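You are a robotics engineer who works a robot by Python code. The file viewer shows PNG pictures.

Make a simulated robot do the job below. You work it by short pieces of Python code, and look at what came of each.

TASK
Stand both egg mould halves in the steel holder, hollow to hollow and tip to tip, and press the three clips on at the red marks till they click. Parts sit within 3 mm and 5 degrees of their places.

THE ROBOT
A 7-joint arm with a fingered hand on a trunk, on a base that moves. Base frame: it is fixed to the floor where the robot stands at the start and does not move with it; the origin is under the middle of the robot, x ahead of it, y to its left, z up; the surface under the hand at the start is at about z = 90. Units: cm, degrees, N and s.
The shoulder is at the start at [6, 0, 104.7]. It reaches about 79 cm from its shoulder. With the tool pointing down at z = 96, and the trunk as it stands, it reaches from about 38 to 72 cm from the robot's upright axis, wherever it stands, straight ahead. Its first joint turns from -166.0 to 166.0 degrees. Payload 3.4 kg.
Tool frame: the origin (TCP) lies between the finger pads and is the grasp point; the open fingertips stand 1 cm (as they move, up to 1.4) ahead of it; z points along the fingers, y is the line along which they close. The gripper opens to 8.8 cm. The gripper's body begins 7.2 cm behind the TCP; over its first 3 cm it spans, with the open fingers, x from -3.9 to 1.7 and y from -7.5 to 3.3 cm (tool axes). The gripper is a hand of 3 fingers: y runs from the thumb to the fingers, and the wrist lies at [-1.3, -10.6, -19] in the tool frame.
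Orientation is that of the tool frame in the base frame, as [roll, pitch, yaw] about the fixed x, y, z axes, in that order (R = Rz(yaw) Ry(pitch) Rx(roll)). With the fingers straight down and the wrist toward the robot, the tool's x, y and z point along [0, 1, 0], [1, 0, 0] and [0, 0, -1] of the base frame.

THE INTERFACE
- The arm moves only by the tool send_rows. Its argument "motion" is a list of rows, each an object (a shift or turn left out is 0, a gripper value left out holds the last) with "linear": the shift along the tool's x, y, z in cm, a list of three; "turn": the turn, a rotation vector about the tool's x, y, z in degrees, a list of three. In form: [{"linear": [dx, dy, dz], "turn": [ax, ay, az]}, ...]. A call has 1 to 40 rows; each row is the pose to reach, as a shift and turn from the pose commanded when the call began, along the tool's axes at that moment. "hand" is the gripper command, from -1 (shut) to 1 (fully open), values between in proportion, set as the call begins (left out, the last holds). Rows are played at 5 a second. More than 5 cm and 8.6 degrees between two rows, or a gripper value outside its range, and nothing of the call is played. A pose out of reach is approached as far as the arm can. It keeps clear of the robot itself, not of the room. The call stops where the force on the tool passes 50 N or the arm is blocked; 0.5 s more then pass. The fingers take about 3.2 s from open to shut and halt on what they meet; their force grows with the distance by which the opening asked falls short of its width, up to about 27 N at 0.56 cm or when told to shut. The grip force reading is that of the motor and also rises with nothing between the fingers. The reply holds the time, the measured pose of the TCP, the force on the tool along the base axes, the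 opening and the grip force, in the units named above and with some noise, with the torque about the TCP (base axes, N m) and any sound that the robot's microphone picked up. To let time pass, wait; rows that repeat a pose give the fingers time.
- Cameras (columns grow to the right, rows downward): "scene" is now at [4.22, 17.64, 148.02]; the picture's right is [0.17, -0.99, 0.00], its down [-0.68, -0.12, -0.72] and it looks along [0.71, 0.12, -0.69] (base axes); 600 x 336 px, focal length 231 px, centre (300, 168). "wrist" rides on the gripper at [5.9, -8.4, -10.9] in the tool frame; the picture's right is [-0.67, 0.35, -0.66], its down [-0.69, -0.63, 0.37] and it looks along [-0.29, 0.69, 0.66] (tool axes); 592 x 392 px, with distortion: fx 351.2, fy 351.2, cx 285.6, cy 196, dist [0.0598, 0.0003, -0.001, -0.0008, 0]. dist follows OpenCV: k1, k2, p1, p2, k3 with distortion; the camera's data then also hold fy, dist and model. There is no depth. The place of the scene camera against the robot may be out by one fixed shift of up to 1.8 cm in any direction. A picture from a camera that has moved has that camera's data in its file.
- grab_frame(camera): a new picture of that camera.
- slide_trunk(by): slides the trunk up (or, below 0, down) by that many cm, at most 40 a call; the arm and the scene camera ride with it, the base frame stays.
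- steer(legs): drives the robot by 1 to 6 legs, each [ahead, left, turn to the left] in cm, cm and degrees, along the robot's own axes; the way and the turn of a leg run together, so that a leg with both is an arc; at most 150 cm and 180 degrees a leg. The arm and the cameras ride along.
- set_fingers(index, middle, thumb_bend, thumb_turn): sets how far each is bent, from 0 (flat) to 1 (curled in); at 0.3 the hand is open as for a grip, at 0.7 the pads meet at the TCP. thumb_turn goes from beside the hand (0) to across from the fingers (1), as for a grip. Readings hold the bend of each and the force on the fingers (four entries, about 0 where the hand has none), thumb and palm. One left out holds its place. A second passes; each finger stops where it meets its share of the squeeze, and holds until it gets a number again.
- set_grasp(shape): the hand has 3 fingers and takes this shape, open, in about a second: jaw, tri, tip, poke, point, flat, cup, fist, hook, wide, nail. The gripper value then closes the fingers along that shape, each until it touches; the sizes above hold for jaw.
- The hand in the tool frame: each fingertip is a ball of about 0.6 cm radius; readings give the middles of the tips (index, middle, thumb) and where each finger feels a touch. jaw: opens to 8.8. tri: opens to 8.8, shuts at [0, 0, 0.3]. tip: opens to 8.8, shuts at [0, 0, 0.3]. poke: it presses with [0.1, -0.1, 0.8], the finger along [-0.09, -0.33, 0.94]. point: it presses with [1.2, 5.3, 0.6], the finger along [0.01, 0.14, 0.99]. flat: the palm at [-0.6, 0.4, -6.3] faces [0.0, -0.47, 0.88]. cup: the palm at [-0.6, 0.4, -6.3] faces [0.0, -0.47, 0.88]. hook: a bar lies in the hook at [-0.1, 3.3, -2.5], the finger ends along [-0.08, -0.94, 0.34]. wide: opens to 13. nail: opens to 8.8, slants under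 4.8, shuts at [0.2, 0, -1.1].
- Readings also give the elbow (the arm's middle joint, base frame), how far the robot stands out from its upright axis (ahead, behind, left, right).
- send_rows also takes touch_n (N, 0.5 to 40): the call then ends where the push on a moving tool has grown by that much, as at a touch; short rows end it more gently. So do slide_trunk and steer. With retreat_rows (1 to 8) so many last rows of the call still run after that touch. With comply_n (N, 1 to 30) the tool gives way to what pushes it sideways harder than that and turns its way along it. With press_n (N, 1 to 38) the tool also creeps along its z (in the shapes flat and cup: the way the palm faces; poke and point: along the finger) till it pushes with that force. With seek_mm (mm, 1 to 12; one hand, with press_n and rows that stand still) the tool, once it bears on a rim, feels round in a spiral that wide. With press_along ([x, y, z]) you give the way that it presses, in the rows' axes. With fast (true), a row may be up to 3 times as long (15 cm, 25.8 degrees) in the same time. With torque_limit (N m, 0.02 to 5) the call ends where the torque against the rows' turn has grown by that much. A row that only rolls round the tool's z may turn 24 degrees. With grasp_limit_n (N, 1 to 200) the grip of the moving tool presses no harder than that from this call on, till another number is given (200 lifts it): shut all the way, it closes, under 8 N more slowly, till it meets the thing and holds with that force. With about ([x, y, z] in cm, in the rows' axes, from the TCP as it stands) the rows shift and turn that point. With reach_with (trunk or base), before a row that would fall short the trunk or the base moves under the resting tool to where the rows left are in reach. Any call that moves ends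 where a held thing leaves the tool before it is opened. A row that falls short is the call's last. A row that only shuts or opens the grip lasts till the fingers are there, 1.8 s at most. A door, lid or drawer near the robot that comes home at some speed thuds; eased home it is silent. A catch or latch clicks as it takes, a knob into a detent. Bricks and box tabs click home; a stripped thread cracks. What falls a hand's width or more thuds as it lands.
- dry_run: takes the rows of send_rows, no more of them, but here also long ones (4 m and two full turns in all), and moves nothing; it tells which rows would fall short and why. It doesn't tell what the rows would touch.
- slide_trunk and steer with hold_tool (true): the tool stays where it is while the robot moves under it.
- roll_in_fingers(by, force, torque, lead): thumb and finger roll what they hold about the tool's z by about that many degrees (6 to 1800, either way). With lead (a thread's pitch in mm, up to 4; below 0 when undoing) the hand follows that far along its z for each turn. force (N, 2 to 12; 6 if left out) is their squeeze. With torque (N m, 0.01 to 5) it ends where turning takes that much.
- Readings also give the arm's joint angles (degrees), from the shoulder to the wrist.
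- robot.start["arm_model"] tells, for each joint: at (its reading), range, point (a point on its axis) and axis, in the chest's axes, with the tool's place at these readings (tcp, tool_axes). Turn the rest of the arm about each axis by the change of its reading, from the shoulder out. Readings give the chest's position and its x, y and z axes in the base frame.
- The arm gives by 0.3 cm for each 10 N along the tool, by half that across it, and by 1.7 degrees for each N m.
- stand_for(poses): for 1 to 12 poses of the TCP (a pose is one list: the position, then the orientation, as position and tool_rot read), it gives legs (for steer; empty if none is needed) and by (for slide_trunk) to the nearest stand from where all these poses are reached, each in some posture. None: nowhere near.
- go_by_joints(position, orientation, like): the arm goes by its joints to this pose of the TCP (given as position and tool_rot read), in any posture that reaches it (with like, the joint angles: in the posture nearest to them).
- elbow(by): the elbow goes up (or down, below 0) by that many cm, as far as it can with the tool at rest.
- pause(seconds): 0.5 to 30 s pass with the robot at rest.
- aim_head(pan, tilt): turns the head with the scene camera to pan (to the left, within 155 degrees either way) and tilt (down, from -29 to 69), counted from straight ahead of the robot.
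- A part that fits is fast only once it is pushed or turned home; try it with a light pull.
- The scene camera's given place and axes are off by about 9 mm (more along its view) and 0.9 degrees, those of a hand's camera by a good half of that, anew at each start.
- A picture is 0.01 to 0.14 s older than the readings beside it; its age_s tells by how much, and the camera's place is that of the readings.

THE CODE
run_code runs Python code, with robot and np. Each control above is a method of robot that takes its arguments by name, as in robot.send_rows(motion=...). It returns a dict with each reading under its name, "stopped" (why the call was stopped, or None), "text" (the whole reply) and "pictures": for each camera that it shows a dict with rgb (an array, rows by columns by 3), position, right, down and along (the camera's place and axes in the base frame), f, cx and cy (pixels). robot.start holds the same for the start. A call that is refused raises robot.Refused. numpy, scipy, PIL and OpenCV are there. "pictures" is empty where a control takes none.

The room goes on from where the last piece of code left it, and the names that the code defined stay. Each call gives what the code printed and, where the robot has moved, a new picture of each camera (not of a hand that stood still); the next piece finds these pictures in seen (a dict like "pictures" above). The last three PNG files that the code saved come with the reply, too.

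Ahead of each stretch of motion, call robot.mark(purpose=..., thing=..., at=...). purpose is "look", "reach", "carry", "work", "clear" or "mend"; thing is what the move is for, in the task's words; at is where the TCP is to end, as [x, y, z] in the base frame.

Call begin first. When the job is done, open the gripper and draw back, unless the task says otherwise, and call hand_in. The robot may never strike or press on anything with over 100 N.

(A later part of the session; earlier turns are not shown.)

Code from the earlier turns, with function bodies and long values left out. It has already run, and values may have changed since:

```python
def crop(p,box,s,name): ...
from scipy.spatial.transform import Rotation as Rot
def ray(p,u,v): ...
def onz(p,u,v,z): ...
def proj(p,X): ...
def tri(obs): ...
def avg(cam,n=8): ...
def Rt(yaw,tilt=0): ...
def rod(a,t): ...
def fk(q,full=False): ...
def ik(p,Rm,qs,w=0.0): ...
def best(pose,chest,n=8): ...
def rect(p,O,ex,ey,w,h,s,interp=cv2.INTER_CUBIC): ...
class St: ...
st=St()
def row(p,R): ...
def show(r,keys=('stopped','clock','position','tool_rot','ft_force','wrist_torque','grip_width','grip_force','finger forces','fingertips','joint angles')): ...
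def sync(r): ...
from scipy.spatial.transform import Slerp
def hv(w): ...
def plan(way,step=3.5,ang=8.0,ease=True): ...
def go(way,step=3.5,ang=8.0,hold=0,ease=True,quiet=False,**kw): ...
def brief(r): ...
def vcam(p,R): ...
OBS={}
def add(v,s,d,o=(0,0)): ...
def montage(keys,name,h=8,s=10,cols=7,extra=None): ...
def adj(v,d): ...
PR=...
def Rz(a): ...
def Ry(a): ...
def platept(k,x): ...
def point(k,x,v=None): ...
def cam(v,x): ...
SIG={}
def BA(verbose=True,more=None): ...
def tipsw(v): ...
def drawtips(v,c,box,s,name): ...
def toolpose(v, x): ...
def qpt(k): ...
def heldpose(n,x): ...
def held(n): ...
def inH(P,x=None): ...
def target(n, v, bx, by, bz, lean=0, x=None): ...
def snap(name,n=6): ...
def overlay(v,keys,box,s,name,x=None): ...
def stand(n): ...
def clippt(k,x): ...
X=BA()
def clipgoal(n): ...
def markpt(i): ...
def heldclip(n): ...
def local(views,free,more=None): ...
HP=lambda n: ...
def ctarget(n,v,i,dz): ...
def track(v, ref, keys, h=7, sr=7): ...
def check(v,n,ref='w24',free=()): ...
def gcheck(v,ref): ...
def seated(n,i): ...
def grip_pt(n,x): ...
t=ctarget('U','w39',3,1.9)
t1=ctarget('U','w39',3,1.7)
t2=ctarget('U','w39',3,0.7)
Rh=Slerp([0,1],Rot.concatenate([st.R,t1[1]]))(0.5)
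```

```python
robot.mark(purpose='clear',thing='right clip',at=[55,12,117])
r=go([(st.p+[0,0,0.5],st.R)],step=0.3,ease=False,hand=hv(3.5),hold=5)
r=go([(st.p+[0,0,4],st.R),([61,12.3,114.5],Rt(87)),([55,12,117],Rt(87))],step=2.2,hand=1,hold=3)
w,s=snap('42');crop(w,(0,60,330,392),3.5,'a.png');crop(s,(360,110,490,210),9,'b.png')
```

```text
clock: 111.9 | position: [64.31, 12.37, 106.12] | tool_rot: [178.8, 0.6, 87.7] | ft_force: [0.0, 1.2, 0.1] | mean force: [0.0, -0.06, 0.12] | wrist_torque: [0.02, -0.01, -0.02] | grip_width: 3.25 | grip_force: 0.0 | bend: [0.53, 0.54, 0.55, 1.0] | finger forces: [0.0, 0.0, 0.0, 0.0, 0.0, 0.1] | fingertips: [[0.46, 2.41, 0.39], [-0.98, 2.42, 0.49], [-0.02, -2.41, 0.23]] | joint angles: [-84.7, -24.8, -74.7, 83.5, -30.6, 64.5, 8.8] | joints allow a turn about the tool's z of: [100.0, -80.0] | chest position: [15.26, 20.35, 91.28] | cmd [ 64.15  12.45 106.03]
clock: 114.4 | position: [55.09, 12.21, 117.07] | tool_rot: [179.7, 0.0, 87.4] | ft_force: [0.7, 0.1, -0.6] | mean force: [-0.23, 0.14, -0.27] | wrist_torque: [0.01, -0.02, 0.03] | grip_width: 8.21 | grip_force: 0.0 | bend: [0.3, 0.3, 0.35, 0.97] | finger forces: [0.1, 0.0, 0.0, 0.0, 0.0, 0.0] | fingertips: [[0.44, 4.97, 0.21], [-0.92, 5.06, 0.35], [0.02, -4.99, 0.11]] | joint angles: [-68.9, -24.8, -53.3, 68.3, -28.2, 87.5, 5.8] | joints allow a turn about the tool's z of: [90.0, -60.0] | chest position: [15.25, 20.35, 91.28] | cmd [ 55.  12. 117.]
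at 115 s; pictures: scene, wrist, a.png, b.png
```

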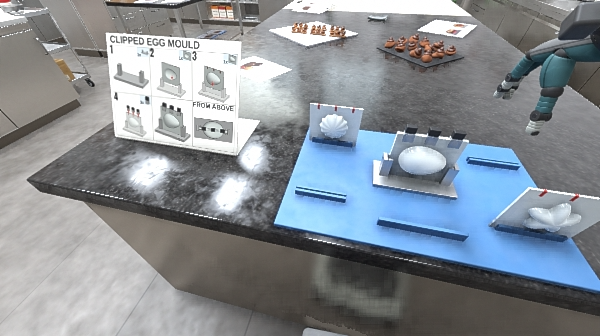

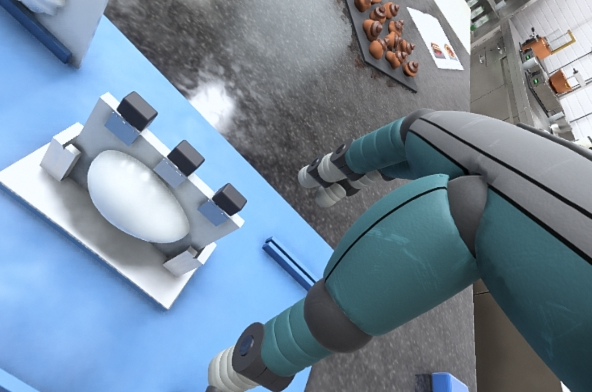

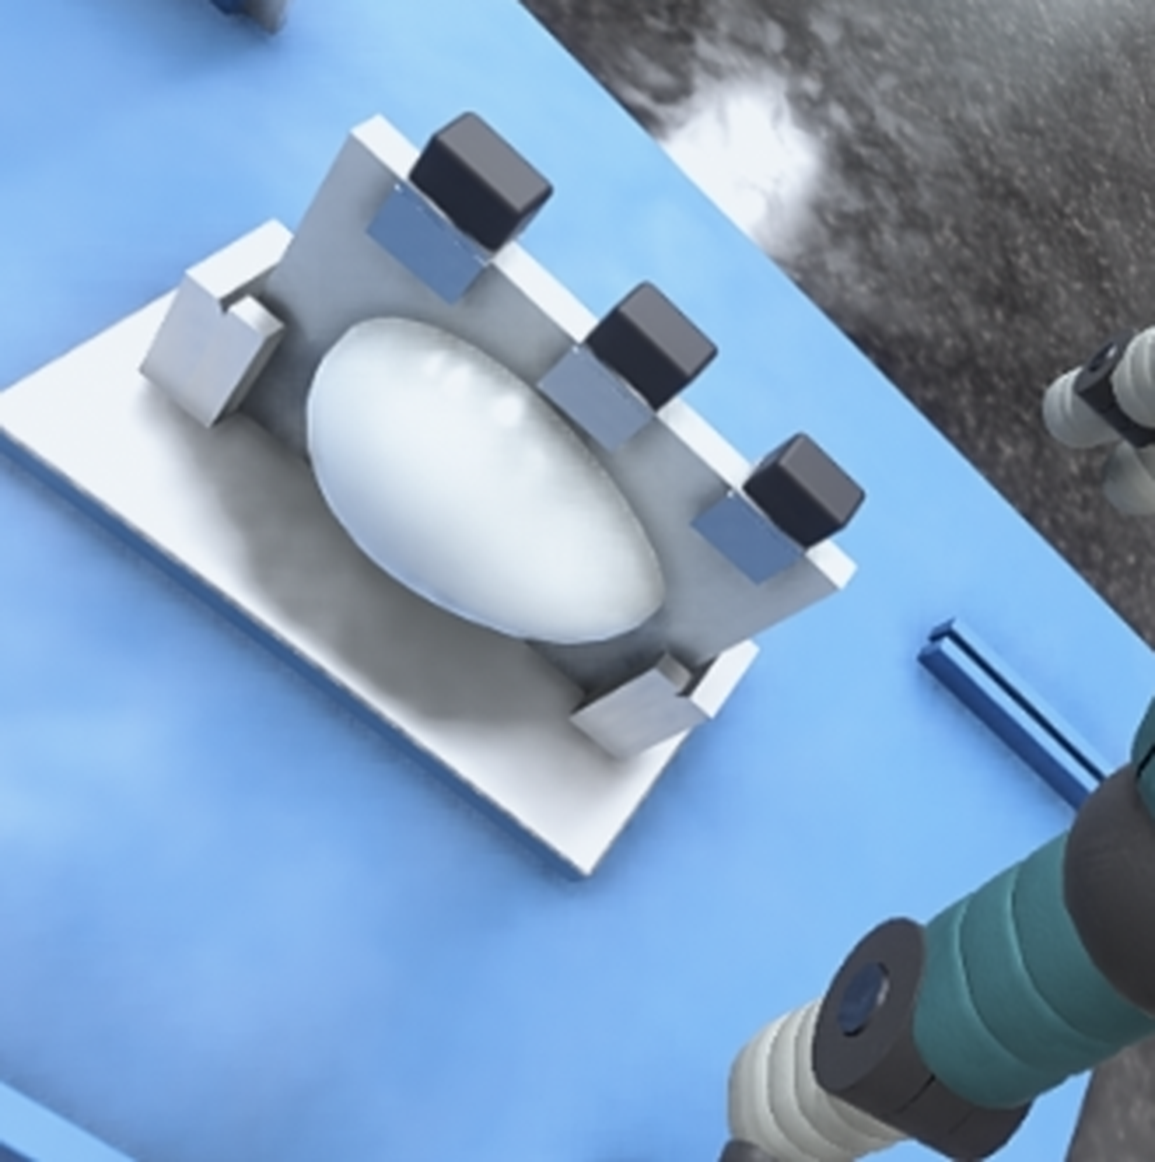

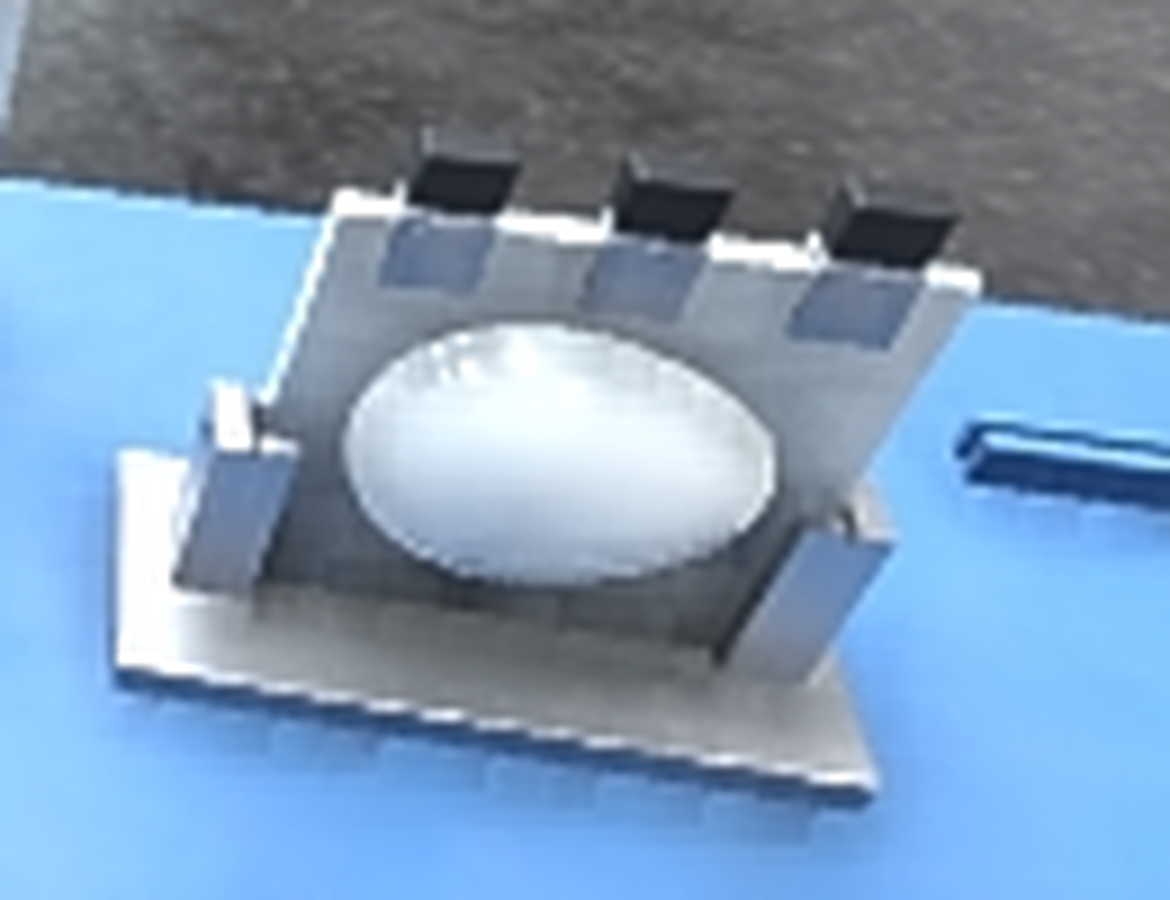

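```python
seated('Y',3)
add('w42',3.5,{'GTLf':(351,131),'ETLb':(379,114),'GTRf':(841,590),'ETRb':(857,568),'ZlLf':(365,231),'ZlRf':(452,305),'PlLf':(536,385),'PlRf':(611,453),'YlLf':(690,524),'YlRf':(757,586),
 'ZtLb':(471,108),'ZtRb':(556,189),'PtLb':(648,278),'PtRb':(721,351),'YtLb':(803,429),'YtRb':(868,494),'ZbLf':(404,181),'PbLf':(581,342),'YbLf':(738,488),
 'hBL':(276,217),'hFR':(589,875),'pLfo':(187,271),'pLfob':(138,370),'pLfib':(209,429),'pRfo':(711,719),'pRbo':(759,651),'pRfib':(570,717),'qLf2':(285,326)},(0,60))
for k in OBS:
    if k[0]=='w42' and k[1][1]=='t': SIG[k]=1.0
PR.update(Gx=(X['Gx'],.2),Ex=(X['Ex'],.2),Gy=(X['Gy'],.2),Ey=(X['Ey'],.2))
local(['w42'],HP('Y')+HP('Z')+HP('P')+['Gx','Ex','Gy','Ey'])
for k in('Gm2','Em2','Z000','P000','Y000'): print(k,inH(point(k,X)))
c=cam('w42',X);print('front foot line',[inH(onz(c,u/3.5,60+v/3.5,X['hz'])) for u,v in((250,417),(300,460),(540,652))])
```

```text
Yp0=0.00±0.04, Yp1=0.00±0.05, Yp2=0.05±0.08, Yq0=-0.25±1.15, Yq1=-1.02±1.44, Yq2=-0.21±1.71, Zp0=0.00±0.04, Zp1=-0.01±0.04, Zp2=-0.01±0.08, Zq0=0.42±1.07, Zq1=-2.21±1.36, Zq2=2.17±1.71, Pp0=0.00±0.04, Pp1=-0.00±0.04, Pp2=0.01±0.08, Pq0=0.23±1.11, Pq1=-1.08±1.41, Pq2=0.13±1.71, Gx=64.22±0.04, Ex=64.60±0.05, Gy=16.85±0.04, Ey=16.82±0.04, w42_0=0.01±0.05, w42_1=0.00±0.05, w42_2=-0.02±0.05, w42_3=-0.05±0.08, w42_4=0.06±0.08, w42_5=0.10±0.08
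rms 1.0486068053759077 [(('w42', 'hBL'), [-3.0, 6.7])]
Gm2 [ -0.38   0.01 104.82]
Em2 [  0.01   0.01 104.85]
Z000 [ -0.16   4.61 104.81]
P000 [ -0.18   0.01 104.83]
Y000 [ -0.19  -4.58 104.87]
front foot line [array([-0.36,  5.75, 92.29]), array([-0.42,  4.11, 92.29]), array([-0.29, -4.23, 92.29])]
at 115 s; pictures: none, as the robot has not moved
```

Request:
hand_in()

```text
Handed in.
```

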